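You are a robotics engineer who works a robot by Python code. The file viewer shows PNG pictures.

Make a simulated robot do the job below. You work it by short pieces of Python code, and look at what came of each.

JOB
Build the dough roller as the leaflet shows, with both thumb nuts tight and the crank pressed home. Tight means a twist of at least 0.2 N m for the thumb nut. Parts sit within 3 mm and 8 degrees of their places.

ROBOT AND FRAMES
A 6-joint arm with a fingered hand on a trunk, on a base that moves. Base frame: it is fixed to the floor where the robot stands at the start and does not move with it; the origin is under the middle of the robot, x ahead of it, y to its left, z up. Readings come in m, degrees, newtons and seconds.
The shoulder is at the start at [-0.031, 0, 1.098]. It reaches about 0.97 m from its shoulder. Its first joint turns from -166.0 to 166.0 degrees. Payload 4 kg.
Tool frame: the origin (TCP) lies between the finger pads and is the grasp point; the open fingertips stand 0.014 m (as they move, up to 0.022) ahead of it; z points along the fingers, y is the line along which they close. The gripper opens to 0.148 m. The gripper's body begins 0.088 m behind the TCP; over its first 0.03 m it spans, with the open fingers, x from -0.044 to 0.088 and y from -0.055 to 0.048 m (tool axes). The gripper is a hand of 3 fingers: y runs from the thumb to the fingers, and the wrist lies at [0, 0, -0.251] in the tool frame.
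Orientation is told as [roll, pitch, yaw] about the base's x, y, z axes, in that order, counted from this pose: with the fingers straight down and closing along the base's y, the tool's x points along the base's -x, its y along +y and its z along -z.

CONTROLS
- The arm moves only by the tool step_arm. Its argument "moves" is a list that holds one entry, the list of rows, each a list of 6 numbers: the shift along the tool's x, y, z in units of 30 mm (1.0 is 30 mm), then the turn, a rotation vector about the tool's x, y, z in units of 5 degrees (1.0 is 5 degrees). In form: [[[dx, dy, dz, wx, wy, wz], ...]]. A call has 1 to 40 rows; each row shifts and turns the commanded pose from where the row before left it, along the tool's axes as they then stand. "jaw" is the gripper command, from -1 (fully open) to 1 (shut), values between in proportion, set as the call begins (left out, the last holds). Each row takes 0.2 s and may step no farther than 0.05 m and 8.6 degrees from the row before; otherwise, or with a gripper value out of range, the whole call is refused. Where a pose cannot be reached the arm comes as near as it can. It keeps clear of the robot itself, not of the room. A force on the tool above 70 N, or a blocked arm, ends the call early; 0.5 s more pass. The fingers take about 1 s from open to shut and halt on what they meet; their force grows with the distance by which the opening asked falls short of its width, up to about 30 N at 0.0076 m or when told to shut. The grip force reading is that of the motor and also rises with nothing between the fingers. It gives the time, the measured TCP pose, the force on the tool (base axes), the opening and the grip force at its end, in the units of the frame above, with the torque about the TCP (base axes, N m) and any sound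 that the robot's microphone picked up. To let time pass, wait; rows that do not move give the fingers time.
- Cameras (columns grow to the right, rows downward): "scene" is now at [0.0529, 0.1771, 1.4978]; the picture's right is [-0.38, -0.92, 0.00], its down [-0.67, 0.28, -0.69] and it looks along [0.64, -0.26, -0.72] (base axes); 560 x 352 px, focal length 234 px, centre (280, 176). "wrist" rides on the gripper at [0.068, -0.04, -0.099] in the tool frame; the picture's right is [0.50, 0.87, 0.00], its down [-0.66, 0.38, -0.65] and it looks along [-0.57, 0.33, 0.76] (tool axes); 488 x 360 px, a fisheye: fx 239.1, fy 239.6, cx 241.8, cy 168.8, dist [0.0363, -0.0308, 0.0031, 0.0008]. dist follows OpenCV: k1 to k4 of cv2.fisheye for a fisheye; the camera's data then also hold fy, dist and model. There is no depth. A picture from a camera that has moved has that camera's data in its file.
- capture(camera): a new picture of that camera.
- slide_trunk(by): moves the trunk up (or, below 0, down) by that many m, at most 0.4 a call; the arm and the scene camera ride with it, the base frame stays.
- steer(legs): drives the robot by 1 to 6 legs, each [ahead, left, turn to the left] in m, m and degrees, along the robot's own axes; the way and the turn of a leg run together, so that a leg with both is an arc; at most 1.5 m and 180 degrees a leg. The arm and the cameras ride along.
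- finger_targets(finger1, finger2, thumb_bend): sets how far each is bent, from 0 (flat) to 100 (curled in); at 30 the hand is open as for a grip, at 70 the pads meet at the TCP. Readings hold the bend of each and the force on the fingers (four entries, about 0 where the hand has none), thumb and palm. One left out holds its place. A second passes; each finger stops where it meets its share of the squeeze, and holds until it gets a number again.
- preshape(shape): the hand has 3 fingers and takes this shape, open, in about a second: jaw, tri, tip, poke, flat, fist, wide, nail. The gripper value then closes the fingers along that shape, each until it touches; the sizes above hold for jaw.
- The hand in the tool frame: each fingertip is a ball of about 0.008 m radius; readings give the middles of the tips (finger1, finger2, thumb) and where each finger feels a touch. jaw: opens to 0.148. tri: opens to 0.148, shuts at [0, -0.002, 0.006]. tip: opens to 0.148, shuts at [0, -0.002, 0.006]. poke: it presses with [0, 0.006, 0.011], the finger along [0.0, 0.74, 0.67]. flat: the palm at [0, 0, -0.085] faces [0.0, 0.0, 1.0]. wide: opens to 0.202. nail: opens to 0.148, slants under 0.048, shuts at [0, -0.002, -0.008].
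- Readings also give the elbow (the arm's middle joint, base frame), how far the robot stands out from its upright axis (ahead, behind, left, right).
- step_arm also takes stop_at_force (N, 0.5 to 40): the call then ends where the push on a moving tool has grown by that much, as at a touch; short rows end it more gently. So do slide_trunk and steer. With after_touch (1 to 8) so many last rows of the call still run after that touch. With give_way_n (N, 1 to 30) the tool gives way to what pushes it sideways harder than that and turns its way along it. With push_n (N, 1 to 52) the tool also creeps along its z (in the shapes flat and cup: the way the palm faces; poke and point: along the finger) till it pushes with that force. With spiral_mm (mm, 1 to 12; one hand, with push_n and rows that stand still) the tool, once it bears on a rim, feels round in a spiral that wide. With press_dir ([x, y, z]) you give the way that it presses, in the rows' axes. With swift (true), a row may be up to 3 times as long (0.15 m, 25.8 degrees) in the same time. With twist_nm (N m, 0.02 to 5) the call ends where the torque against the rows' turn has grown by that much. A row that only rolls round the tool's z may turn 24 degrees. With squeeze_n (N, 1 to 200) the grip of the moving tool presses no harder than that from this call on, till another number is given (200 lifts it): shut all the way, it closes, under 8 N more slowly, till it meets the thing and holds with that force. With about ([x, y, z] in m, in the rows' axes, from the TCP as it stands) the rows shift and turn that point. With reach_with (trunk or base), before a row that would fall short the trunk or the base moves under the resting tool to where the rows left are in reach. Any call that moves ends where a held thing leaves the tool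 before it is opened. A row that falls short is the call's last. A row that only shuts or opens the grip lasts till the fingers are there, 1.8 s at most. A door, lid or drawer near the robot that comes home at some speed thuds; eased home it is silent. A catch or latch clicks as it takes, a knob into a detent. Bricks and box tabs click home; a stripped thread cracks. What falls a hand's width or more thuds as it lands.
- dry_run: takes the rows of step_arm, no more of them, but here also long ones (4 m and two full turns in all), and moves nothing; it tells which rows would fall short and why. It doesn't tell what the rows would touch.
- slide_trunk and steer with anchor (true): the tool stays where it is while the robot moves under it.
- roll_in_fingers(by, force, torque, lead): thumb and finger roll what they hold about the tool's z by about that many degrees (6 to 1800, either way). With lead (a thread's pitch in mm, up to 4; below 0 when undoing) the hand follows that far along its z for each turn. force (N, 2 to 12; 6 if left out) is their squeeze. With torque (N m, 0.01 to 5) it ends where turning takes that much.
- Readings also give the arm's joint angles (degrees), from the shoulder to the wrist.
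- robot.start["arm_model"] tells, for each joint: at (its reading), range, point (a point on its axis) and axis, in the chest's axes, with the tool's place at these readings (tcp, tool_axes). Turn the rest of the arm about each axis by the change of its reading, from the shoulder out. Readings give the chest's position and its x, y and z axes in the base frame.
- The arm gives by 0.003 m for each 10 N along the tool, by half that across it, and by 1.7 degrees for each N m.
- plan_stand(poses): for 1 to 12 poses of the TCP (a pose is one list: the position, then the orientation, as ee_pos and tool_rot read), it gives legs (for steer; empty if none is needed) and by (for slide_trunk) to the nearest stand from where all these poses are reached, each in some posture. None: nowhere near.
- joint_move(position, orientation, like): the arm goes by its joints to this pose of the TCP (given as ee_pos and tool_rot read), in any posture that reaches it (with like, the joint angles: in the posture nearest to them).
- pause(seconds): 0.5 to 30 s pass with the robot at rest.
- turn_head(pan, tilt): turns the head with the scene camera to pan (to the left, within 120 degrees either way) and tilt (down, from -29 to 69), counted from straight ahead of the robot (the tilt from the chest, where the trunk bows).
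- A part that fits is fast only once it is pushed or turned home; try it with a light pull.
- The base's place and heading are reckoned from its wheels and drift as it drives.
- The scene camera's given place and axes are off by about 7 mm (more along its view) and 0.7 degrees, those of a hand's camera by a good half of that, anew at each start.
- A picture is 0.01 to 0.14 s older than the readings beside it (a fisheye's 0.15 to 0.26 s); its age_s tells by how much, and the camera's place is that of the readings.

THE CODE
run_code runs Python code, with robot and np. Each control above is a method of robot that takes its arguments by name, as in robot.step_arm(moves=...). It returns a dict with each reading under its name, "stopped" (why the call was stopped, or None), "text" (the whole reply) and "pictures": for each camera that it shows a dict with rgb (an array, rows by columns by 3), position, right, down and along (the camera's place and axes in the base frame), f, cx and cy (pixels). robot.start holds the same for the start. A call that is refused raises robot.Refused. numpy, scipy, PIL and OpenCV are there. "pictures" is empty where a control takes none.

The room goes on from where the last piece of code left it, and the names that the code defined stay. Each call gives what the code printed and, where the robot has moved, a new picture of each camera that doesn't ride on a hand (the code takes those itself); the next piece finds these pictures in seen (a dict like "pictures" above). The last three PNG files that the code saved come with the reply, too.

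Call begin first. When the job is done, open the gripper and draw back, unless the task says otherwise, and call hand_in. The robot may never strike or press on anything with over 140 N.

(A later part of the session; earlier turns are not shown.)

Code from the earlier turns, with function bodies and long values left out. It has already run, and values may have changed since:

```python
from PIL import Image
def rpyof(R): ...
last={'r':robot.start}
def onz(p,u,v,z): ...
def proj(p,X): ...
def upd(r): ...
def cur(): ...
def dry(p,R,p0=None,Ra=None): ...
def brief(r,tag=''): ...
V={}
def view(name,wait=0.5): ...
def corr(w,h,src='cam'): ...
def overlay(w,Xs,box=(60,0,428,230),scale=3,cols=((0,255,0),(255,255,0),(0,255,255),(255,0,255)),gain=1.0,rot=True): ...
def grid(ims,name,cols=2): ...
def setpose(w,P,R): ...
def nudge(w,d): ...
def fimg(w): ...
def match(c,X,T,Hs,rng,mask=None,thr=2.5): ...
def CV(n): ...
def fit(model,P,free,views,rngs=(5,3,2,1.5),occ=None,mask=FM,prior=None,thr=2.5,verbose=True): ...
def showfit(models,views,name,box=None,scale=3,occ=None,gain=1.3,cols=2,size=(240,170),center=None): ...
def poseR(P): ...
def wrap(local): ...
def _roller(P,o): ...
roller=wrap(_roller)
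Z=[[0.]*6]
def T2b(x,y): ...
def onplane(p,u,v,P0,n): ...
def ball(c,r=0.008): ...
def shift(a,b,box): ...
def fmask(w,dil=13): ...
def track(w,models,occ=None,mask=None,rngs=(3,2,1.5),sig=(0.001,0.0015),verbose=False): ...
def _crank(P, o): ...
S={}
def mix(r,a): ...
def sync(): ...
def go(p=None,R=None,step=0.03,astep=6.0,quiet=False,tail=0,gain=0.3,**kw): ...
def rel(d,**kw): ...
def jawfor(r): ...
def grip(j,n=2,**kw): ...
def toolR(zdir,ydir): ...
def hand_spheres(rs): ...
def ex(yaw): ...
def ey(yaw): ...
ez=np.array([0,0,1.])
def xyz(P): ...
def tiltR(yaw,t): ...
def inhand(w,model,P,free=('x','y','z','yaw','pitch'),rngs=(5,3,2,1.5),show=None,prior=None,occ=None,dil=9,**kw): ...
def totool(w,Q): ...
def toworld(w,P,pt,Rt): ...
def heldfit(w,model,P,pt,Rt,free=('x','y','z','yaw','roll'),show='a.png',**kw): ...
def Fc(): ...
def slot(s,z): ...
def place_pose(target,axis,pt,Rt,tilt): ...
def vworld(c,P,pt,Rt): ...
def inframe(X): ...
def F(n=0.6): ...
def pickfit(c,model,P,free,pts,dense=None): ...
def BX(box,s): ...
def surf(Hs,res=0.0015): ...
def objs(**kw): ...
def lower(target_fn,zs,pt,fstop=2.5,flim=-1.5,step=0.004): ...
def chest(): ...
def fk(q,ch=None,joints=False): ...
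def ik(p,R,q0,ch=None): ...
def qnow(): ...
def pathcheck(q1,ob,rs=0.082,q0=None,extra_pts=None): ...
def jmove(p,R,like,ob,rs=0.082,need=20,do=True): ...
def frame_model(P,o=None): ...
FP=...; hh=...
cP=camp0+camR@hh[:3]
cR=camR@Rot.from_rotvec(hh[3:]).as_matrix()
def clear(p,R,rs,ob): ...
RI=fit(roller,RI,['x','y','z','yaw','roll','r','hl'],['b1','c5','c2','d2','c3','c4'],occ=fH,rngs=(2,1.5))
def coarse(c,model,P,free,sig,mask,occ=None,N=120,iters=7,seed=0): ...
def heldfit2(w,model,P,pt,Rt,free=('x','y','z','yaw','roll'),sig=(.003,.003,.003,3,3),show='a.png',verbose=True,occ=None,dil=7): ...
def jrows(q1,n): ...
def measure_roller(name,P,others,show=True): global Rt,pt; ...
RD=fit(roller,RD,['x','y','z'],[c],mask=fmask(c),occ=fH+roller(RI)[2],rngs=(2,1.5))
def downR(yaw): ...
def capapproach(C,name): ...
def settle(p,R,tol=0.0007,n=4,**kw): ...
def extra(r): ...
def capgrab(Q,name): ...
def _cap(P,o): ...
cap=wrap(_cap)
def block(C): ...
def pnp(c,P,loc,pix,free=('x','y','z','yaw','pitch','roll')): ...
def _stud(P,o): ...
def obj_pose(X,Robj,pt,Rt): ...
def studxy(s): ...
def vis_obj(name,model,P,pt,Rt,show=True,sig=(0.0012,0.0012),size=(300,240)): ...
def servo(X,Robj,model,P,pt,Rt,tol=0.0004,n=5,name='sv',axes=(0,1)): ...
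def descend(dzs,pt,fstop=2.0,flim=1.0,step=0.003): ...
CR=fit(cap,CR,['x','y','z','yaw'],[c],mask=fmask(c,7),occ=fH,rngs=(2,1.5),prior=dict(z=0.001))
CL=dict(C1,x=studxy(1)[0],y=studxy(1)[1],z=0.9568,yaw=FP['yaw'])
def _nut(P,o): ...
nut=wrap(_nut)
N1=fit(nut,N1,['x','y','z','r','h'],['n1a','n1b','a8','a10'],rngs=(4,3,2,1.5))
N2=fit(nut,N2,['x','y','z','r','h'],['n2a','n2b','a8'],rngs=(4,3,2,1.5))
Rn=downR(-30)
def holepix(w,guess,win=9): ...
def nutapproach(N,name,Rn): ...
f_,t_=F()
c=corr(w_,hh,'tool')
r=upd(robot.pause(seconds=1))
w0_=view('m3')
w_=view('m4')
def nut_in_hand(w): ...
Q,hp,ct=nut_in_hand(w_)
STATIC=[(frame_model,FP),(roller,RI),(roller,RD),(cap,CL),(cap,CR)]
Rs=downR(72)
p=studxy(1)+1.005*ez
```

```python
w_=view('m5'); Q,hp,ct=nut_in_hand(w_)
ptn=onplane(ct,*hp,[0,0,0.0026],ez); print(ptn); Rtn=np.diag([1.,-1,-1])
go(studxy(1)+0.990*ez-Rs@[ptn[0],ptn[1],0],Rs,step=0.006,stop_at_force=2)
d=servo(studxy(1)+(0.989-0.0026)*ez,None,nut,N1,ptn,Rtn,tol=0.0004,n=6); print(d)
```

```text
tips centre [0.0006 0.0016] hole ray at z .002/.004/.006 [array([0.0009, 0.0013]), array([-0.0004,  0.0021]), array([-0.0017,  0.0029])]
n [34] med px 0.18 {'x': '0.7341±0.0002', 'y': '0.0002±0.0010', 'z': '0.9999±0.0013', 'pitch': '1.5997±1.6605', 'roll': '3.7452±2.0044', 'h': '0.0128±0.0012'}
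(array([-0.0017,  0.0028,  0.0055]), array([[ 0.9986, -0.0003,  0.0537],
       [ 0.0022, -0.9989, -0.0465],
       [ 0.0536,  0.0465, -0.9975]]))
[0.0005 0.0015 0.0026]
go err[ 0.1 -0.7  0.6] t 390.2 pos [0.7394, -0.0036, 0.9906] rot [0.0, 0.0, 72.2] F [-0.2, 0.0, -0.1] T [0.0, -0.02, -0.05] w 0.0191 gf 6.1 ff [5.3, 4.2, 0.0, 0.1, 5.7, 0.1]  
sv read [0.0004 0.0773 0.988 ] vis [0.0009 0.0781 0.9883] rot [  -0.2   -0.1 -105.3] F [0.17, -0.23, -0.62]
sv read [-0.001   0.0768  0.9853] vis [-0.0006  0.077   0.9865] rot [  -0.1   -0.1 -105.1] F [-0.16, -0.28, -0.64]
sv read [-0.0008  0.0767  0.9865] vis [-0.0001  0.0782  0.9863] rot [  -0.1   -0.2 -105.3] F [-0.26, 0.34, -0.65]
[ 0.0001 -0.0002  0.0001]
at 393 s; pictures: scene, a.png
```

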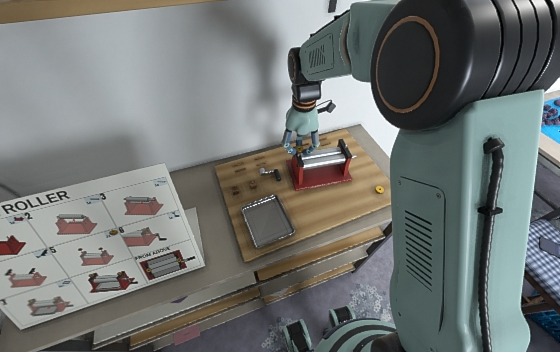

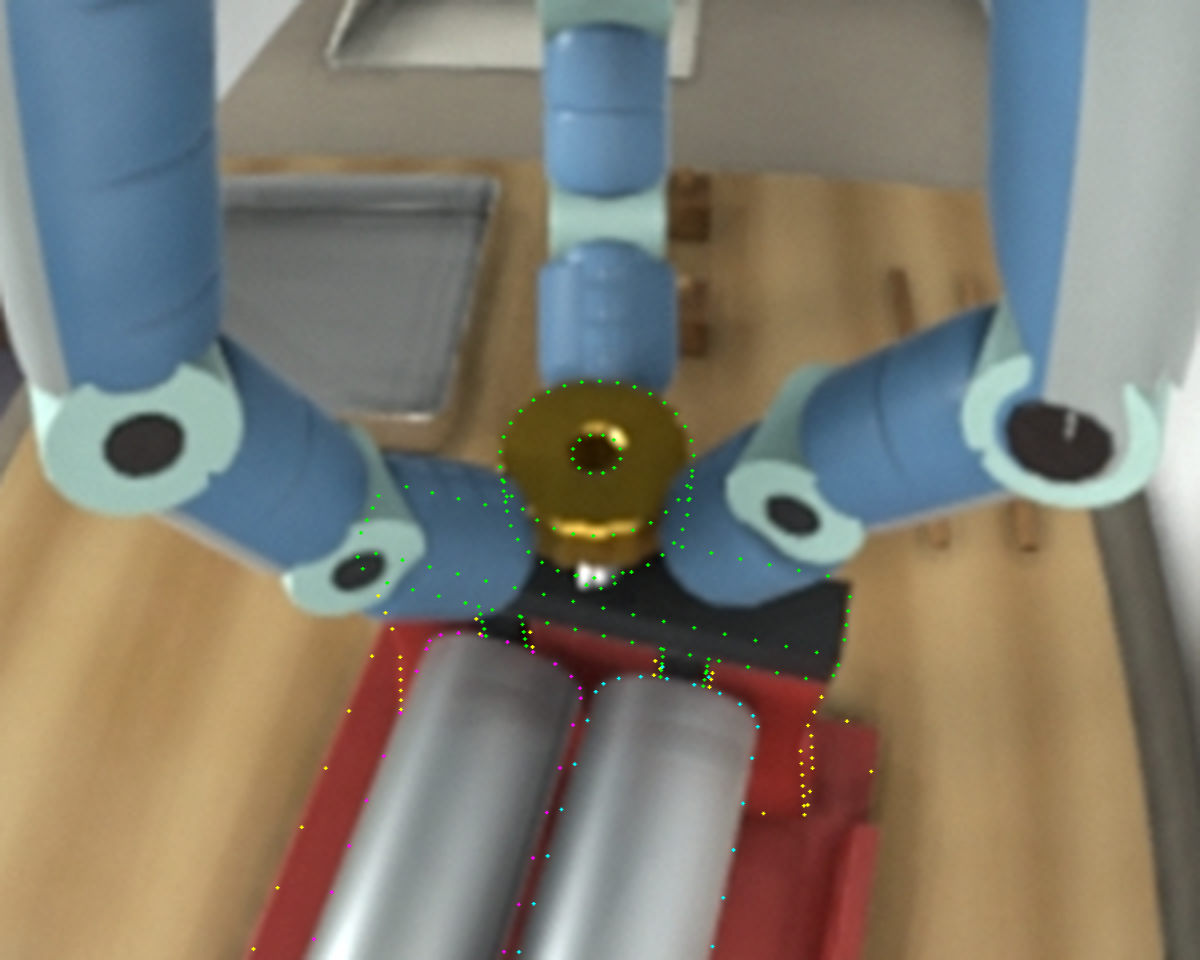

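```python
ptb=np.array([ptn[0],ptn[1],0.015])
descend([0.003,0.002,0.002,0.002,0.002,0.002],ptb,fstop=1.5,flim=0.6,step=0.001)
c,Qv=vis_obj('m6',nut,N1,ptn,Rtn,size=(200,160))
```

```text
[-0.0004  0.0777  0.9704] [-0.1   0.44 -0.19] [0.04 0.01 0.  ] 0.02 [[0.0124, 0.0069, 0.0067], [-0.011, 0.0069, 0.0055], [0.0005, -0.0111, 0.0058]]
[-0.0023  0.078   0.9684] [-0.15 -0.14 -0.15] [ 0.05  0.   -0.01] 0.02 [[0.0119, 0.0069, 0.0069], [-0.0115, 0.0071, 0.0052], [-0.0005, -0.0113, 0.0056]]
[0.0001 0.079  0.9656] [ 0.18  0.17 -0.64] [-0.02 -0.01 -0.02] 0.0192 [[0.0115, 0.0073, 0.006], [-0.0109, 0.0077, 0.0067], [0.0002, -0.011, 0.0065]]
[-0.0001  0.0788  0.9643] [ 0.15  0.03 -0.85] [0.03 0.01 0.04] 0.0197 [[0.0114, 0.0065, 0.0056], [-0.0115, 0.0071, 0.0049], [0.0002, -0.0102, 0.0059]]
[0.0004 0.0789 0.9623] [-0.03 -0.2  -0.39] [-0.03  0.04 -0.01] 0.0198 [[0.0124, 0.0071, 0.0064], [-0.0111, 0.0073, 0.0051], [-0.0001, -0.0104, 0.0061]]
go err[-0.2 -1.3  0.7] t 401.1 pos [0.7387, -0.0036, 0.9759] rot [-0.1, 0.2, 72.2] F [0.2, -0.7, -1.2] T [0.0, 0.02, 0.0] w 0.0194 gf 5.6 ff [5.9, 4.1, 0.0, 0.1, 6.2, 0.0] STOP:stopped in row 2: the force on the tool changed by as much as was asked; the commanded pose now lies on the row's line, as far along as the tool got {'stopped in row 2': "the force on the tool changed by as much as was asked; the commanded pose now lies on the row's line, as far along as the tool got"}
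[-0.0005  0.0772  0.9609] [ 0.02 -0.8  -0.42] [ 0.02 -0.02  0.02] 0.0194 [[0.0119, 0.007, 0.0057], [-0.0111, 0.0077, 0.0052], [0.0001, -0.0116, 0.0063]]
m6 read [-0.0005  0.0772  0.9733] vis [0.0003 0.0781 0.9734] rot [  -0.    -0.2 -105.2] F [0.22, -0.95, -0.6]
at 402 s; pictures: scene, a.png
```

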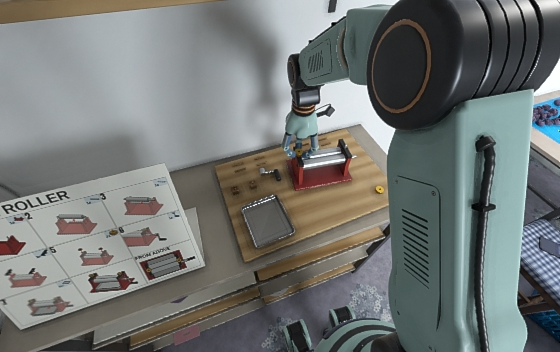

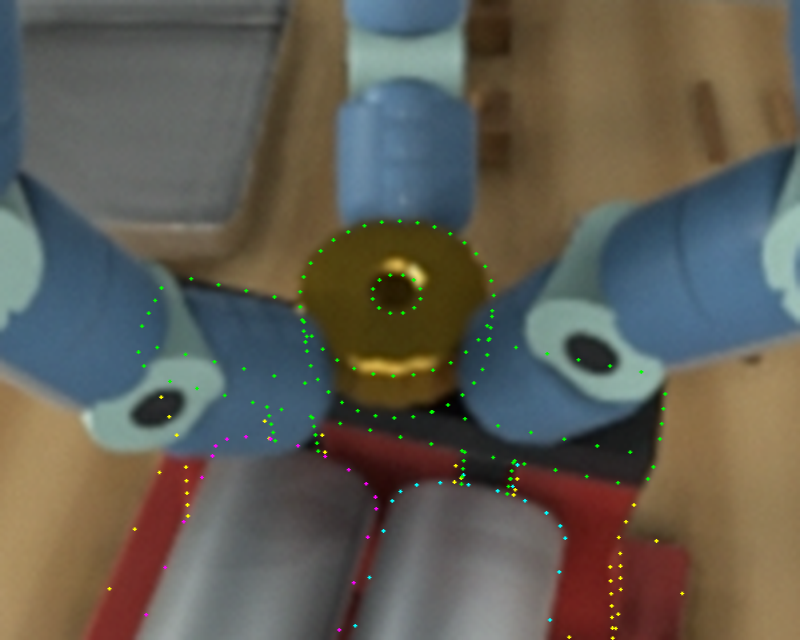

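```python
r=upd(robot.step_arm(moves=[Z*8],push_n=2.5)); print(r['text']); sync()
c,Qv=vis_obj('m7',nut,N1,ptn,Rtn,size=(200,160))
```

```text
clock: 404.1
ee_pos: [0.7385, -0.0033, 0.9741]
tool_rot: [-0.1, 0.1, 72.2]
force: [0.6, -0.4, 2.5]
mean force: [0.07, -0.03, 1.57]
ft_torque: [-0.02, -0.02, 0.02]
gripper_width: 0.021
gripper_force: 8.4
shape: tip
bend: [64.0, 65.0, 65.0]
finger forces: [8.1, 7.0, 0.0, 0.1, 8.0, 0.1]
fingertips: [[0.0172, 0.01, 0.0062], [-0.0164, 0.0088, 0.0049], [0.0, -0.0164, 0.0063]]
touch: [[0.0124, 0.0069, 0.006], [-0.0115, 0.0074, 0.0052], [-0.0001, -0.0118, 0.0067]]
joint angles: [0.3, 23.3, 0.0, 93.1, 0.0, 54.7, -162.5]
elbow: [0.4337, -0.003, 1.395]
joints allow a turn about the tool's z of: [330.0, -10.0]
trunk travel left (down, up): [-0.249, 0.067]
robot x, y, heading: [0.2295, 0.0017, -0.0]
stands out: [0.566, 0.293, 0.35, 0.26]
chest position: [0.1744, -0.0003, 1.1025]
chest axes: [[0.988, 0.0001, -0.1544], [-0.0001, 1.0, 0.0], [0.1544, 0.0, 0.988]]
head pan, tilt: [-14.9, 52.1]
m7 read [-0.0007  0.0775  0.9716] vis [-0.      0.0782  0.9725] rot [   0.1   -0.2 -105.1] F [-0.19, 0.19, 2.59]
at 405 s; pictures: scene, a.png
```

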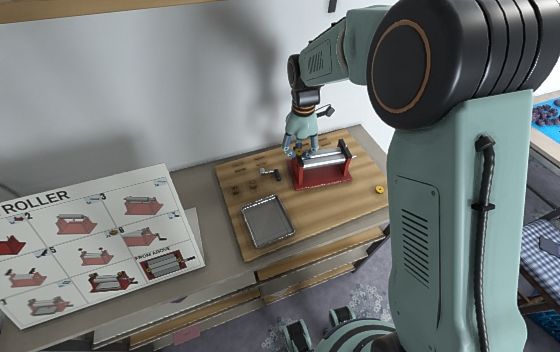

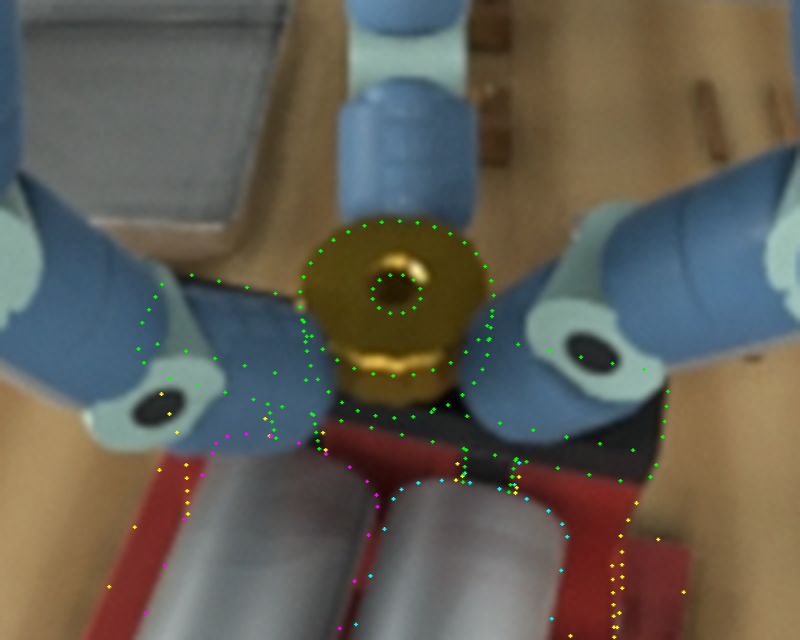

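```python
def turn(deg,per=10,**kw):
    n=int(np.ceil(abs(deg)/per)); r=upd(robot.step_arm(moves=[[[0,0,0,0,0,deg/n/5]]*n],**kw)); sync(); brief(r,'turn'); print('   q6',r['joint angles'][6],r.get('touch')); return r
ab=[float(ptn[0]),float(ptn[1]),0.0]
for i in range(4):
    r=turn(80,push_n=2.5,twist_nm=0.1,about=ab)
    if r['stopped']: break
c,Qv=vis_obj('m8',nut,N1,ptn,Rtn,size=(200,160))
```

```text
turn t 406.8 pos [0.7382, -0.0044, 0.9756] rot [0.0, -0.3, -8.1] F [-0.7, 0.6, 2.4] T [-0.04, -0.01, 0.04] w 0.0197 gf 8.6 ff [7.0, 6.1, 0.1, 0.0, 7.2, 0.1]  
   q6 -82.5 [[0.0124, 0.0068, 0.0057], [-0.0116, 0.0062, 0.0052], [-0.0002, -0.0119, 0.0063]]
turn t 408.9 pos [0.7346, -0.0034, 0.9749] rot [0.3, 0.3, -88.2] F [-0.2, 0.2, 0.4] T [0.02, 0.02, 0.03] w 0.0201 gf 5.7 ff [7.2, 6.1, 0.0, 0.1, 7.2, 0.1]  
   q6 -2.6 [[0.0121, 0.0071, 0.0058], [-0.0109, 0.0059, 0.0054], [-0.0002, -0.011, 0.0067]]
turn t 410.9 pos [0.7368, -0.0002, 0.9731] rot [0.2, -0.1, -168.3] F [-0.8, 0.0, 2.2] T [0.02, -0.01, 0.02] w 0.0203 gf 7.9 ff [7.8, 7.3, 0.0, 0.0, 8.1, 0.1]  
   q6 78.1 [[0.012, 0.0071, 0.0059], [-0.0108, 0.007, 0.0054], [0.0002, -0.011, 0.006]]
turn t 413.1 pos [0.738, -0.0025, 0.9732] rot [0.0, 0.0, 112.1] F [0.8, 0.4, 2.6] T [-0.01, -0.01, -0.01] w 0.0206 gf 6.9 ff [5.4, 5.2, 0.0, 0.0, 5.9, 0.0]  
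   q6 157.6 [[0.0122, 0.0073, 0.0062], [-0.0105, 0.0063, 0.0051], [-0.0001, -0.011, 0.006]]
m8 read [-0.0009  0.0774  0.9704] vis [-0.      0.0785  0.9712] rot [ -0.2  -0.1 -65.3] F [0.09, 0.39, 2.41]
at 414 s; pictures: scene, a.png
```

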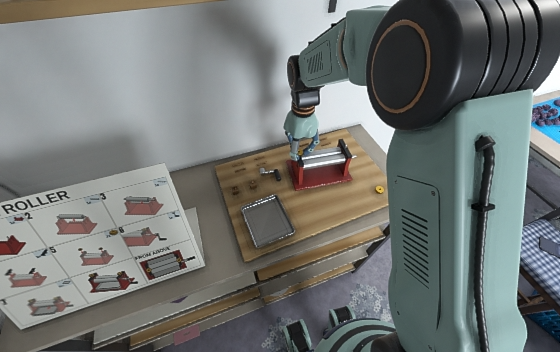

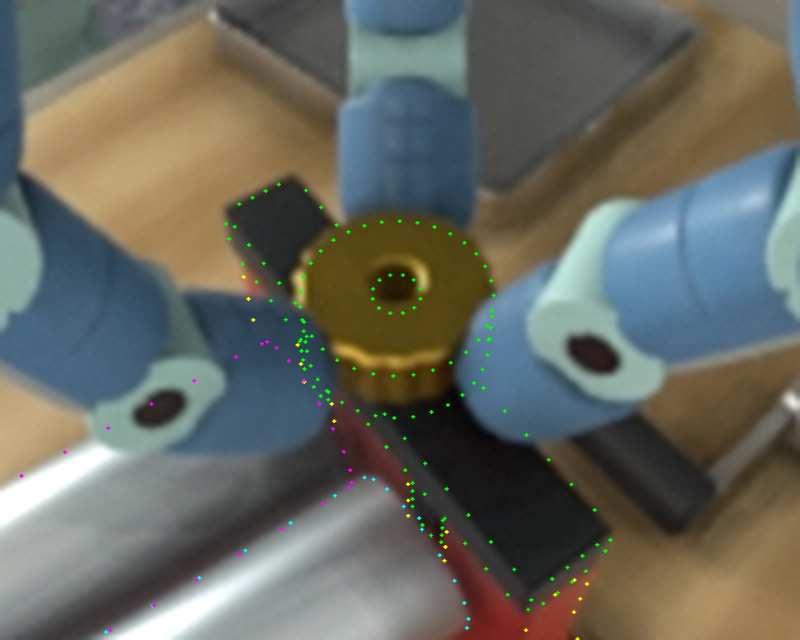

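```python
for i in range(3):
    r=rel([0,0,0.0009],gain=0,quiet=True); f_,t_=F(1.0); print(cur()[0],f_,last['r'].get('touch'))
    if f_[2]<-1.5: break
c,Qv=vis_obj('m9',nut,N1,ptn,Rtn,size=(200,160))
```

```text
[ 0.7381 -0.002   0.9735] [-0.06 -2.16  0.79] [[0.012, 0.0071, 0.0055], [-0.0109, 0.0073, 0.0058], [-0.0009, -0.0107, 0.0058]]
[ 0.7386 -0.0005  0.9729] [-0.18 -2.75 -1.41] [[0.0123, 0.008, 0.0063], [-0.0109, 0.0065, 0.0052], [-0.0002, -0.0104, 0.0059]]
[ 0.7386 -0.0008  0.9731] [-0.03 -1.04 -2.73] [[0.012, 0.0087, 0.006], [-0.0114, 0.0071, 0.0053], [0.0002, -0.0105, 0.006]]
m9 read [-0.0003  0.079   0.9705] vis [0.0002 0.0788 0.9721] rot [ -0.1  -0.1 -65.3] F [-0.52, -1.14, -2.93]
at 419 s; pictures: scene, a.png
```

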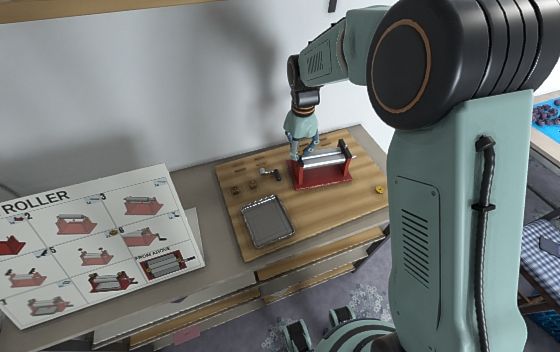

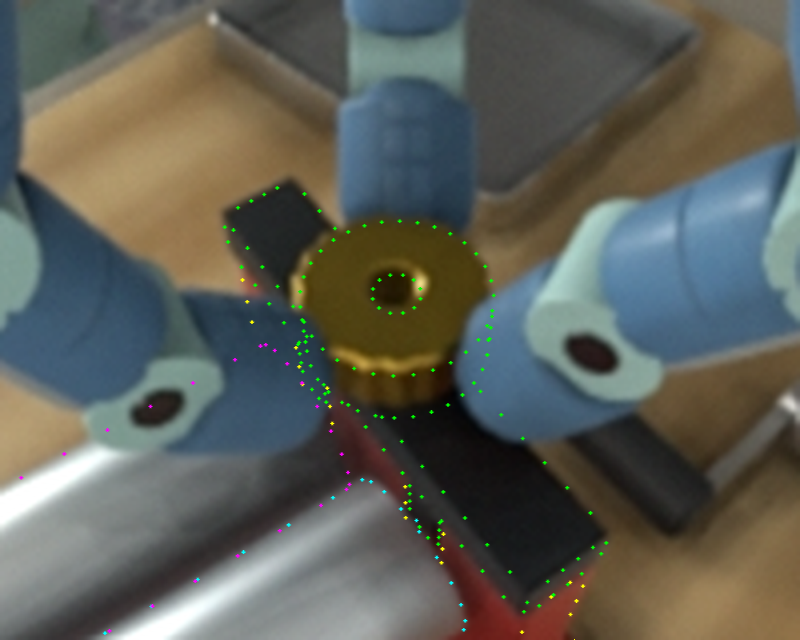

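```python
def nutz(s,name='nz',show=False):
    w=view(name); fimg(w); X=studxy(s)+0.971*ez
    occ=nut(dict(N1,x=X[0],y=X[1],z=0.971))[2]; c=track(w,STATIC,occ=occ,sig=(0.0012,0.0012),rngs=(3,2,1.5))
    Q=fit(nut,dict(N1,x=X[0],y=X[1],z=NZ[s],h=0.0087),['z'],[c],rngs=(4,3,2,1.5),mask=fmask(c,5),verbose=False); NZ[s]=Q['z']
    print('nut top %.4f'%Q['z'],'tcp vis',inframe(c['vp']),'read',inframe(w['tp']))
    if show: showfit([(nut,Q)],[c],'a.png',size=(160,130),scale=6,cols=1)
    return c
NZ={1:0.972,-1:0.972}
def rewind(s,z,to=-160):
    upd(robot.step_arm(moves=[Z*4],jaw=jawfor(0.027))); sync()
    go(S['p']*[1,1,0]+[0,0,z+0.002],quiet=True,gain=0)
    deg=to-qnow()[6]; n=int(np.ceil(abs(deg)/20)); r=upd(robot.step_arm(moves=[[[0,0,0,0,0,deg/n/5]]*n])); sync()
    if r['stopped']: brief(r); return False
    R=downR(rpyof(S['R'])[2]); go(studxy(s)+z*ez-R@[0.0003,0.001,0],R,quiet=True,gain=0.2)
    for i in range(3):
        c=nutz(s); d=studxy(s)+z*ez-R@[0.0003,0.001,0]-c['vp']
        if np.abs(d).max()<0.0006 or i==2: break
        rel(d*0.8,quiet=True,gain=0)
    return True
def stroke(deg=320,sq=10,tw=0.08,per=10,sink=0.0):
    r=upd(robot.step_arm(moves=[Z*6],jaw=1.0,squeeze_n=sq)); print('closed',r['mean force'],r['gripper_force'],r['finger forces'],r.get('touch'))
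    tp=np.array(r['touch'] if r.get('touch') and all(r['touch']) else r['fingertips']); ctr=np.linalg.solve(np.c_[2*tp[:,:2],np.ones(3)],(tp[:,:2]**2).sum(1))[:2]
    ctr=0.5*ctr+0.5*np.array([0.0003,0.001])
    n=int(np.ceil(abs(deg)/per)); r=upd(robot.step_arm(moves=[[[0,0,sink/n/0.03,0,0,deg/n/5]]*n],twist_nm=tw,about=[float(ctr[0]),float(ctr[1]),0.])); sync(); brief(r,'stroke'); print('   q6',r['joint angles'][6],r.get('touch')); return r
if rewind(1,0.9745):
    r=stroke(sink=0.0008)
    nutz(1,show=True)
```

```text
nut top 0.9732 tcp vis [0.0015 0.0774 0.9747] read [0.0023 0.0767 0.9743]
nut top 0.9733 tcp vis [0.0017 0.0785 0.9745] read [0.002  0.0799 0.9745]
nut top 0.9733 tcp vis [0.0008 0.0787 0.9747] read [0.0006 0.0789 0.9743]
closed [-0.03, -0.21, -0.03] 7.3 [7.2, 6.1, 0.1, 0.0, 6.6, 0.0] [[0.0124, 0.0079, 0.0054], [-0.0114, 0.0068, 0.006], [0.0009, -0.0113, 0.0057]]
stroke t 436.3 pos [0.7375, -0.0011, 0.9736] rot [-0.3, 0.0, 109.8] F [1.9, -0.9, -0.4] T [0.01, -0.01, 0.0] w 0.0205 gf 7.7 ff [7.7, 5.6, 0.1, 0.1, 6.3, 0.0]  
   q6 159.9 [[0.0105, 0.0077, 0.0063], [-0.011, 0.0058, 0.0053], [0.001, -0.0116, 0.0067]]
nut top 0.9728 tcp vis [0.0005 0.0793 0.9735] read [-0.0005  0.0799  0.9734]
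at 437 s; pictures: scene, a.png
```

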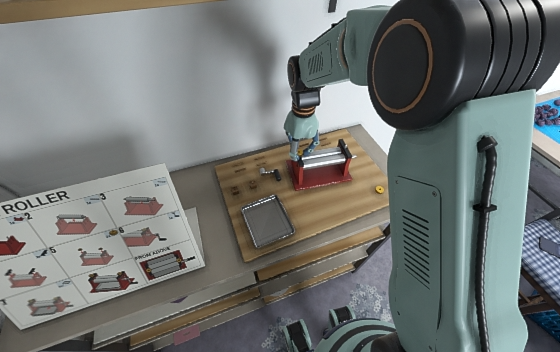

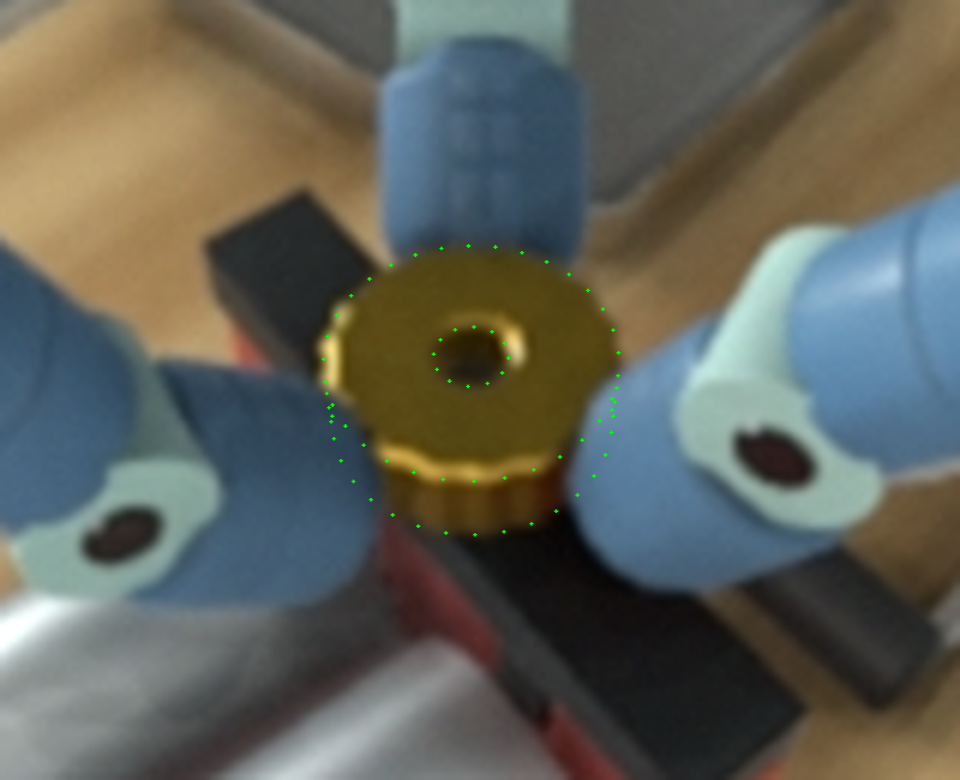

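```python
for k in range(4):
    if not rewind(1,0.9740): break
    r=stroke(sink=0.0006)
    if r['stopped']: break
nutz(1,show=True);
```

```text
nut top 0.9724 tcp vis [0.0021 0.0774 0.9747] read [0.0018 0.076  0.9743]
nut top 0.9723 tcp vis [0.0022 0.0774 0.9746] read [0.0018 0.076  0.9744]
nut top 0.9724 tcp vis [0.0006 0.078  0.9743] read [0.0009 0.0781 0.9739]
closed [0.6, -0.44, 0.2] 7.1 [6.5, 5.9, 0.1, 0.1, 8.2, 0.0] [[0.0114, 0.0056, 0.0057], [-0.0116, 0.0072, 0.0063], [-0.0011, -0.0125, 0.0061]]
stroke t 455.2 pos [0.7384, -0.0015, 0.9727] rot [0.0, -0.3, 109.7] F [0.3, 0.1, 0.0] T [-0.03, -0.02, 0.04] w 0.0198 gf 7.1 ff [7.2, 6.2, 0.0, 0.0, 7.5, 0.1]  
   q6 159.7 [[0.0109, 0.0066, 0.0052], [-0.0104, 0.0065, 0.0059], [0.0007, -0.0107, 0.006]]
nut top 0.9715 tcp vis [0.0005 0.0793 0.9737] read [0.0013 0.0811 0.9739]
nut top 0.9714 tcp vis [0.0009 0.0785 0.9733] read [0.0005 0.0799 0.9727]
nut top 0.9714 tcp vis [0.0009 0.078  0.9739] read [0.0011 0.0781 0.9739]
closed [-0.04, -0.36, 0.25] 7.0 [7.1, 5.7, 0.0, 0.0, 6.5, 0.1] [[0.0108, 0.0072, 0.0057], [-0.0116, 0.0055, 0.0061], [0.0011, -0.0121, 0.006]]
stroke t 473.5 pos [0.7382, -0.0023, 0.9723] rot [0.2, -0.1, 109.4] F [-1.9, -2.9, 0.2] T [-0.05, 0.0, 0.03] w 0.0205 gf 8.3 ff [7.2, 6.0, 0.1, 0.0, 5.5, 0.0]  
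   q6 160.1 [[0.0108, 0.0081, 0.0066], [-0.0118, 0.0059, 0.0046], [0.0001, -0.0112, 0.0059]]
nut top 0.9704 tcp vis [0.0015 0.0786 0.9744] read [0.0017 0.079  0.9736]
nut top 0.9704 tcp vis [0.0011 0.0774 0.9737] read [0.0012 0.0773 0.9734]
closed [-0.43, -0.1, 0.3] 10.0 [9.4, 9.4, 0.1, 0.0, 7.3, 0.0] [[0.0115, 0.007, 0.0059], [-0.0123, 0.0082, 0.0064], [-0.0006, -0.0125, 0.0051]]
stroke t 487.9 pos [0.7369, -0.0019, 0.973] rot [0.0, 0.0, -131.5] F [-0.3, 0.4, -0.5] T [0.02, -0.01, 0.11] w 0.0214 gf 9.9 ff [9.6, 9.3, 0.0, 0.0, 7.8, 0.0] STOP:stopped in row 21: the torque grew by the amount asked; the commanded pose is now the measured one {'stopped in row 21': 'the torque grew by the amount asked; the commanded pose is now the measured one'}
   q6 41.1 [[0.0103, 0.0065, 0.0058], [-0.0096, 0.0082, 0.0058], [-0.0003, -0.0118, 0.0048]]
nut top 0.9697 tcp vis [-0.0007  0.0788  0.9734] read [-0.0008  0.0789  0.973 ]
at 488 s; pictures: scene, a.png
```

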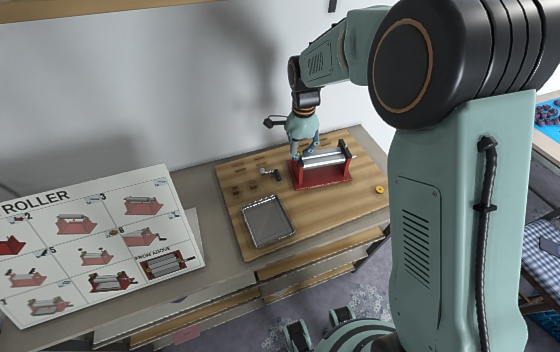

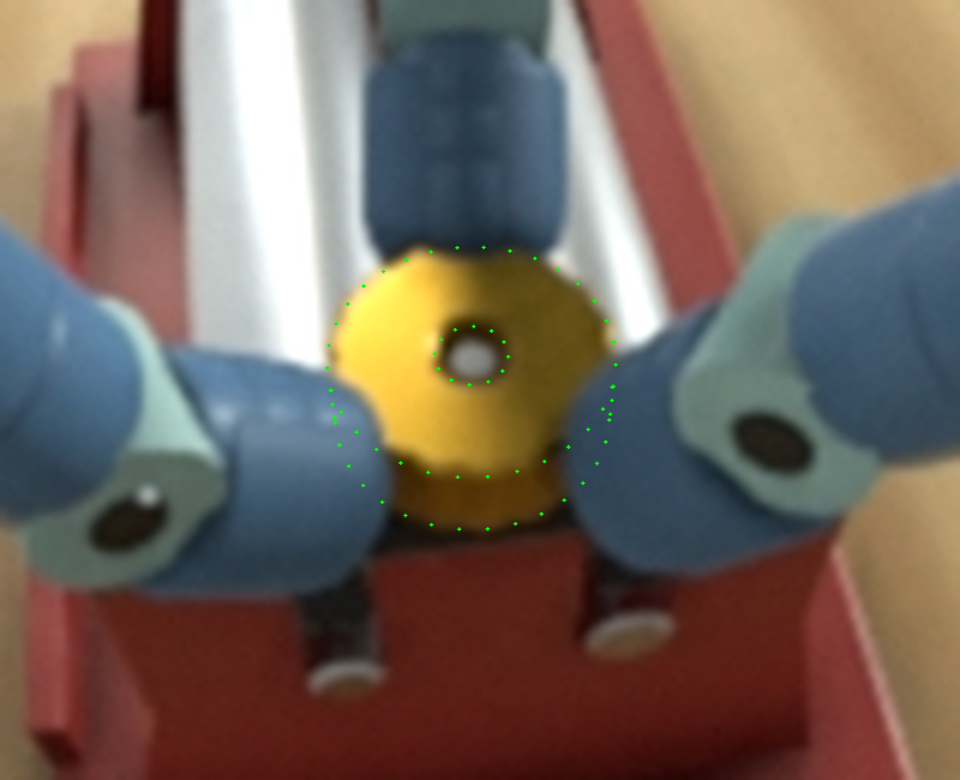

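```python
def Tz(n=5):
    T_=[];F_=[]
    for i in range(n):
        r=upd(robot.pause(seconds=0.5)); T_.append(r['ft_torque']); F_.append(r['mean force'])
    return np.mean(T_,0),np.mean(F_,0)
r=upd(robot.step_arm(moves=[Z*5],jaw=1.0,squeeze_n=22)); brief(r); print(r.get('touch'),Tz())
def tighten(goal=0.28,stepdeg=4,nmax=12):
    prev=None
    for i in range(nmax):
        r=upd(robot.step_arm(moves=[[[0,0,0,0,0,stepdeg/2/5]]*2],about=[0.0003,0.001,0.])); T_,F_=Tz(4)
        print(r['joint angles'][6],'T',T_.round(3),'F',F_.round(1),last['r']['finger forces'],last['r'].get('touch'),extra(r) or '')
        if T_[2]>=goal or r['stopped']: break
    sync(); return T_[2]
tighten(nmax=6)
w_=view('m10'); Image.fromarray(overlay(w_,[],(164,55,324,185),6)).save('a.png')
```

```text
t 489.5 pos [0.7371, -0.0019, 0.9727] rot [0.0, 0.0, -131.4] F [1.1, 0.9, 0.0] T [0.04, -0.03, 0.11] w 0.0216 gf 21.9 ff [20.7, 19.6, 0.1, 0.1, 18.9, 0.0]  
[[0.0112, 0.0064, 0.0065], [-0.0114, 0.0069, 0.0052], [-0.0001, -0.0122, 0.005]] (array([ 0.004, -0.006,  0.126]), array([1.458, 0.736, 0.07 ]))
44.8 T [-0.005 -0.028  0.13 ] F [2.4 0.1 0.1] [20.1, 19.5, 0.1, 0.1, 19.3, 0.0] [[0.0107, 0.0062, 0.0065], [-0.0113, 0.007, 0.0046], [0.0002, -0.0122, 0.0056]] 
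48.9 T [ 0.002 -0.01   0.143] F [ 2.3 -0.6 -0.1] [20.3, 19.4, 0.0, 0.0, 19.7, 0.0] [[0.0108, 0.0062, 0.0057], [-0.0107, 0.0067, 0.0045], [-0.0003, -0.0114, 0.0046]] 
52.9 T [ 0.015 -0.012  0.16 ] F [ 0.4 -0.   0.1] [19.2, 19.9, 0.0, 0.0, 21.1, 0.0] [[0.0109, 0.0058, 0.006], [-0.0116, 0.0059, 0.0056], [-0.001, -0.0123, 0.0045]] 
57.0 T [-0.015 -0.012  0.188] F [ 2.3 -0.6  0.1] [20.0, 20.1, 0.0, 0.0, 20.5, 0.0] [[0.0113, 0.0053, 0.006], [-0.0119, 0.006, 0.0049], [0.0005, -0.0118, 0.0049]] 
60.6 T [-0.018 -0.045  0.182] F [ 3.1 -0.8 -0.1] [20.9, 19.6, 0.0, 0.1, 20.3, 0.0] [[0.0112, 0.0067, 0.006], [-0.0112, 0.0062, 0.0054], [0.0005, -0.0119, 0.0052]] 
64.9 T [-0.01  -0.008  0.19 ] F [ 2.1 -0.7 -0.2] [20.4, 19.6, 0.0, 0.0, 20.6, 0.1] [[0.0113, 0.0061, 0.0058], [-0.0105, 0.0066, 0.0054], [0.0002, -0.0128, 0.0045]]
at 509 s; pictures: scene, a.png
```

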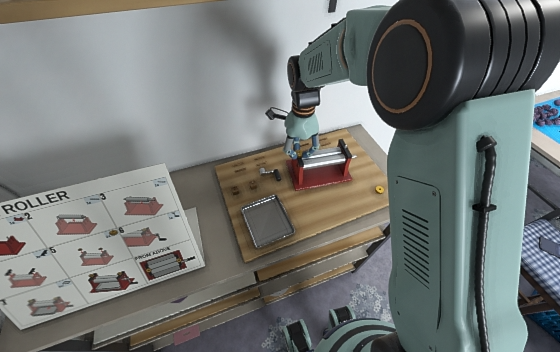

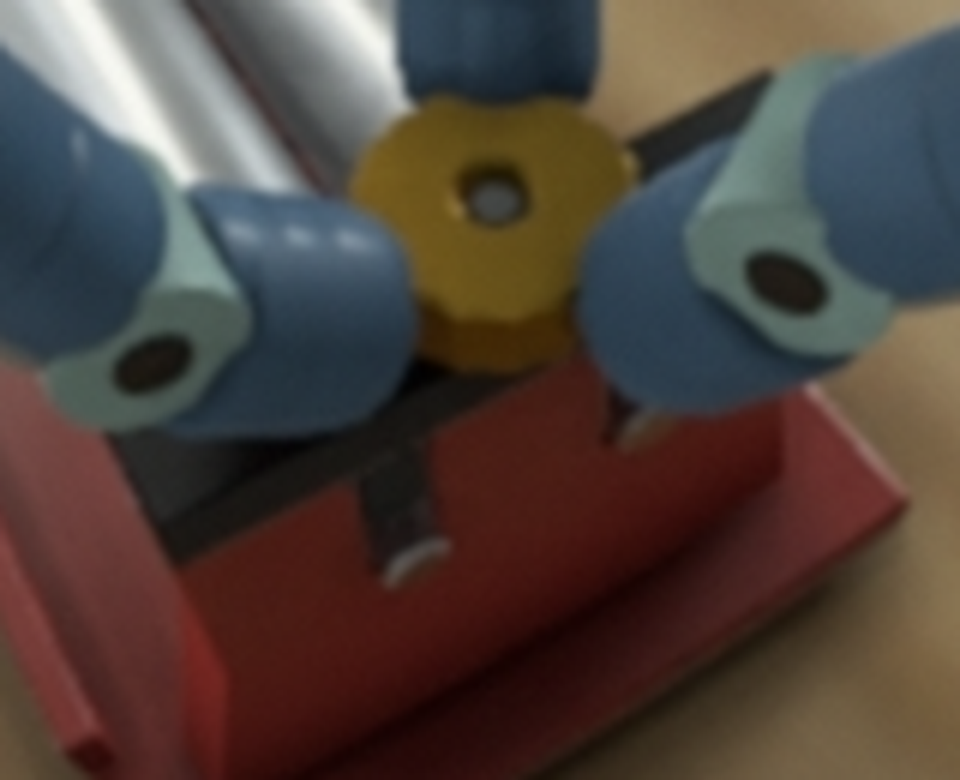

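```python
tighten(goal=0.285,stepdeg=6,nmax=8)
print(Tz(8))
c=nutz(1,show=False)
showfit(STATIC,[corr(V['nz'],hh,'tool')],'a.png',box=(40,0,448,260),scale=3,cols=1,gain=1.5)
```

```text
71.0 T [-0.02  -0.05   0.217] F [ 2.7 -0.8 -0.1] [20.6, 19.6, 0.0, 0.0, 20.7, 0.0] [[0.0103, 0.0059, 0.0062], [-0.0111, 0.0059, 0.0047], [0.0007, -0.0123, 0.0057]] 
77.0 T [ 0.008 -0.012  0.215] F [ 2.4 -0.9  0.1] [20.6, 19.7, 0.1, 0.0, 20.7, 0.1] [[0.0114, 0.0059, 0.0058], [-0.0107, 0.0062, 0.0056], [0.0001, -0.0124, 0.0044]] 
82.8 T [-0.01  -0.025  0.245] F [ 2.6 -0.6  0. ] [20.1, 20.0, 0.0, 0.0, 20.4, 0.0] [[0.0109, 0.0063, 0.0066], [-0.0118, 0.005, 0.0047], [-0.0002, -0.012, 0.0052]] 
89.1 T [-0.012 -0.038  0.265] F [ 2.3 -1.   0.2] [21.0, 19.9, 0.1, 0.0, 20.1, 0.1] [[0.0113, 0.0068, 0.0061], [-0.0123, 0.0062, 0.0045], [-0.0008, -0.0119, 0.0041]] 
94.9 T [-0.032 -0.032  0.288] F [ 2.  -0.7  0. ] [21.9, 20.0, 0.0, 0.0, 20.4, 0.0] [[0.0108, 0.0061, 0.0061], [-0.0104, 0.0062, 0.0052], [-0.0001, -0.0123, 0.0037]] 
(array([-0.0325, -0.0225,  0.2838]), array([ 2.0925, -0.6025,  0.05  ]))
nut top 0.9691 tcp vis [-0.0006  0.079   0.972 ] read [-0.001   0.0794  0.9745]
at 528 s; pictures: scene, a.png
```

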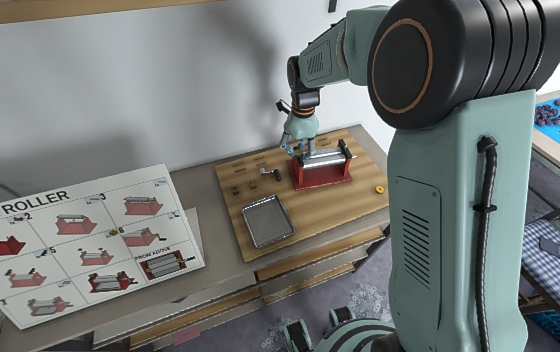

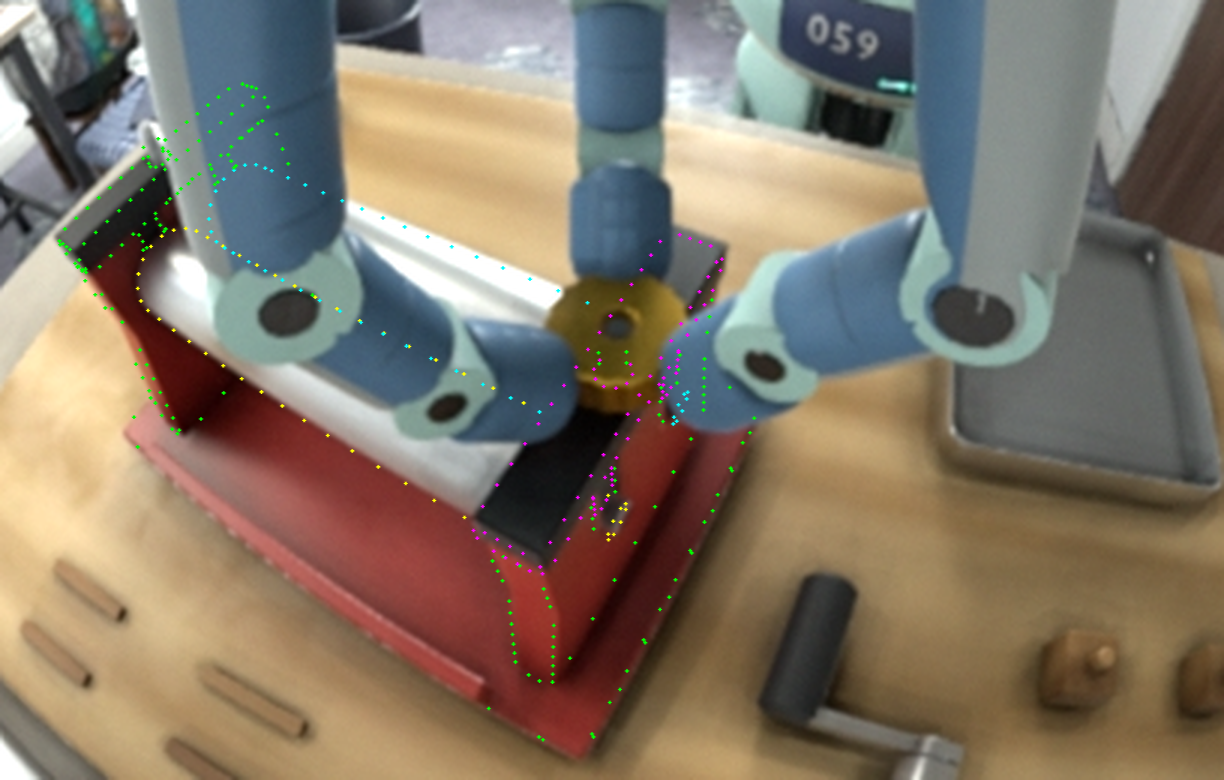

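```python
grip(jawfor(0.030),n=5); sync()
rel([0,0,0.035],step=0.01,stop_at_force=3,quiet=True)
turn(-60-qnow()[6],per=20)
NL=dict(N1,x=studxy(1)[0],y=studxy(1)[1],z=0.9695,h=0.0087)
go([0.61,-0.22,1.0],Rn,quiet=True)
N2.update(z=0.8672,h=0.0087); N1.update(h=0.0087)
Q=nutapproach(N2,'m11',Rn)
```

```text
grip t 530.1 pos [0.7364, -0.0025, 0.9736] rot [0.2, 0.1, 174.7] F [-0.5, 0.2, -0.8] T [0.01, -0.01, -0.03] w 0.043 gf 0.1 ff [0.0, 0.1, 0.0, 0.1, 0.0, 0.0]  
   tips [[0.0261, 0.0153, 0.006], [-0.0259, 0.0148, 0.0055], [-0.0002, -0.0302, 0.0058]]
turn t 533.8 pos [0.737, -0.0015, 1.0086] rot [0.2, 0.0, -30.1] F [0.1, 0.3, 0.7] T [0.02, -0.01, -0.05] w 0.0433 gf 0.1 ff [0.0, 0.0, 0.0, 0.0, 0.0, 0.1]  
   q6 -60.5 None
hole [ 0.6038 -0.2434  0.8669]
n [63] med px 0.25 {'x': '0.6039±0.0001', 'y': '-0.2434±0.0001'}
at 539 s; pictures: scene, a.png
```

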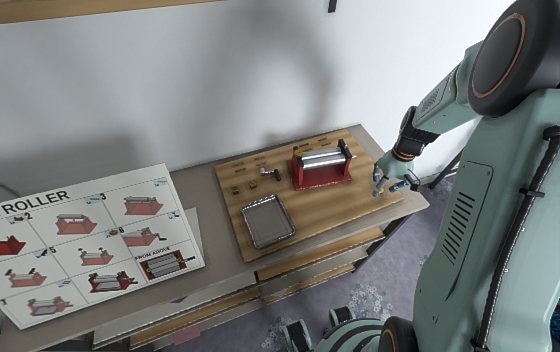

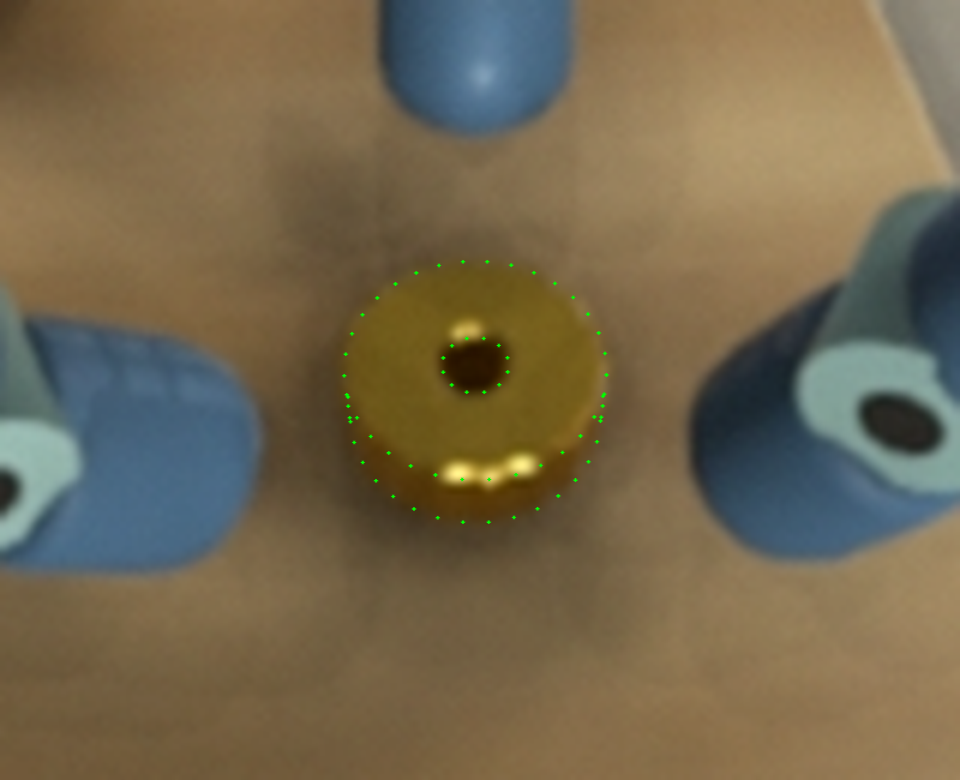

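```python
go([0.6036,-0.2436,0.876],Rn,step=0.005,quiet=True)
r=rel([0,0,-0.010],step=0.002,stop_at_force=2); zt=cur()[0][2]
settle(np.array([0.6036,-0.2438,zt+0.001]),Rn,tol=0.0006)
r=grip(1.0,n=8,squeeze_n=8); r=upd(robot.pause(seconds=1)); print(r['mean force'],r.get('touch'),r['finger forces'],r['fingertips'])
w0_=view('m12')
rel([0,0,0.012],step=0.004); rel([0,0,0.03],quiet=True)
w_=view('m13'); print(last['r'].get('touch'),last['r']['fingertips'],last['r']['finger forces'])
grid([overlay(x,[],(184,60,304,180),6,gain=1.2) for x in (w0_,w_)],'a.png')
Q,hp,ct=nut_in_hand(w_)
```

```text
go err[-0.4  0.3  2.8] t 541.1 pos [0.6032, -0.2434, 0.869] rot [-0.1, 0.0, -29.7] F [-0.9, -0.4, 1.3] T [-0.04, -0.02, -0.01] w 0.043 gf 0.0 ff [0.0, 0.0, 0.0, 0.1, 0.5, 0.0] STOP:stopped in row 5: the force on the tool changed by as much as was asked; the commanded pose now lies on the row's line, as far along as the tool got {'stopped in row 5': "the force on the tool changed by as much as was asked; the commanded pose now lies on the row's line, as far along as the tool got"}
settle err [ 0.7 -0.3  0.5] [0.0, 0.1, -30.3] [0.2, 0.2, 0.1]
grip t 545.9 pos [0.6043, -0.2441, 0.8704] rot [0.0, 0.1, -30.3] F [0.3, -0.4, -0.4] T [0.03, 0.0, -0.01] w 0.0191 gf 5.7 ff [5.4, 4.6, 0.1, 0.0, 5.9, 0.0]  
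   tips [[0.0182, 0.0112, 0.0053], [-0.0161, 0.0106, 0.0061], [0.0007, -0.0153, 0.0057]]
[0.15, 0.06, -0.09] [[0.0131, 0.0073, 0.0059], [-0.0112, 0.0075, 0.0054], [0.0, -0.0105, 0.0055]] [5.4, 4.6, 0.1, 0.0, 6.1, 0.0] [[0.0182, 0.0112, 0.0053], [-0.0161, 0.0106, 0.0061], [0.0007, -0.0153, 0.0057]]
go err[ 1.4  0.4 -0.5] t 548.3 pos [0.6053, -0.2435, 0.8817] rot [-0.1, 0.0, -30.3] F [0.1, 0.2, -1.1] T [-0.01, 0.02, 0.01] w 0.0191 gf 5.8 ff [5.3, 4.8, 0.0, 0.0, 5.7, 0.0]  
[[0.0126, 0.0065, 0.0057], [-0.0103, 0.0059, 0.0061], [-0.0002, -0.01, 0.0051]] [[0.0166, 0.0107, 0.0061], [-0.016, 0.0094, 0.0063], [-0.0004, -0.0158, 0.0068]] [5.6, 5.0, 0.0, 0.1, 5.4, 0.0]
tips centre [0.0006 0.0023] hole ray at z .002/.004/.006 [array([0.0006, 0.0021]), array([-0.0007,  0.0029]), array([-0.002 ,  0.0037])]
n [35] med px 0.16 {'x': '0.6053±0.0010', 'y': '-0.2384±0.0001', 'z': '0.9096±0.0013', 'pitch': '-1.6233±1.7469', 'roll': '2.3678±1.5244', 'h': '0.0082±0.0006'}
(array([0.0002, 0.0027, 0.0029]), array([[ 1.    , -0.0008,  0.0036],
       [-0.0006, -0.9988, -0.0499],
       [ 0.0036,  0.0499, -0.9987]]))
at 549 s; pictures: scene, a.png
```

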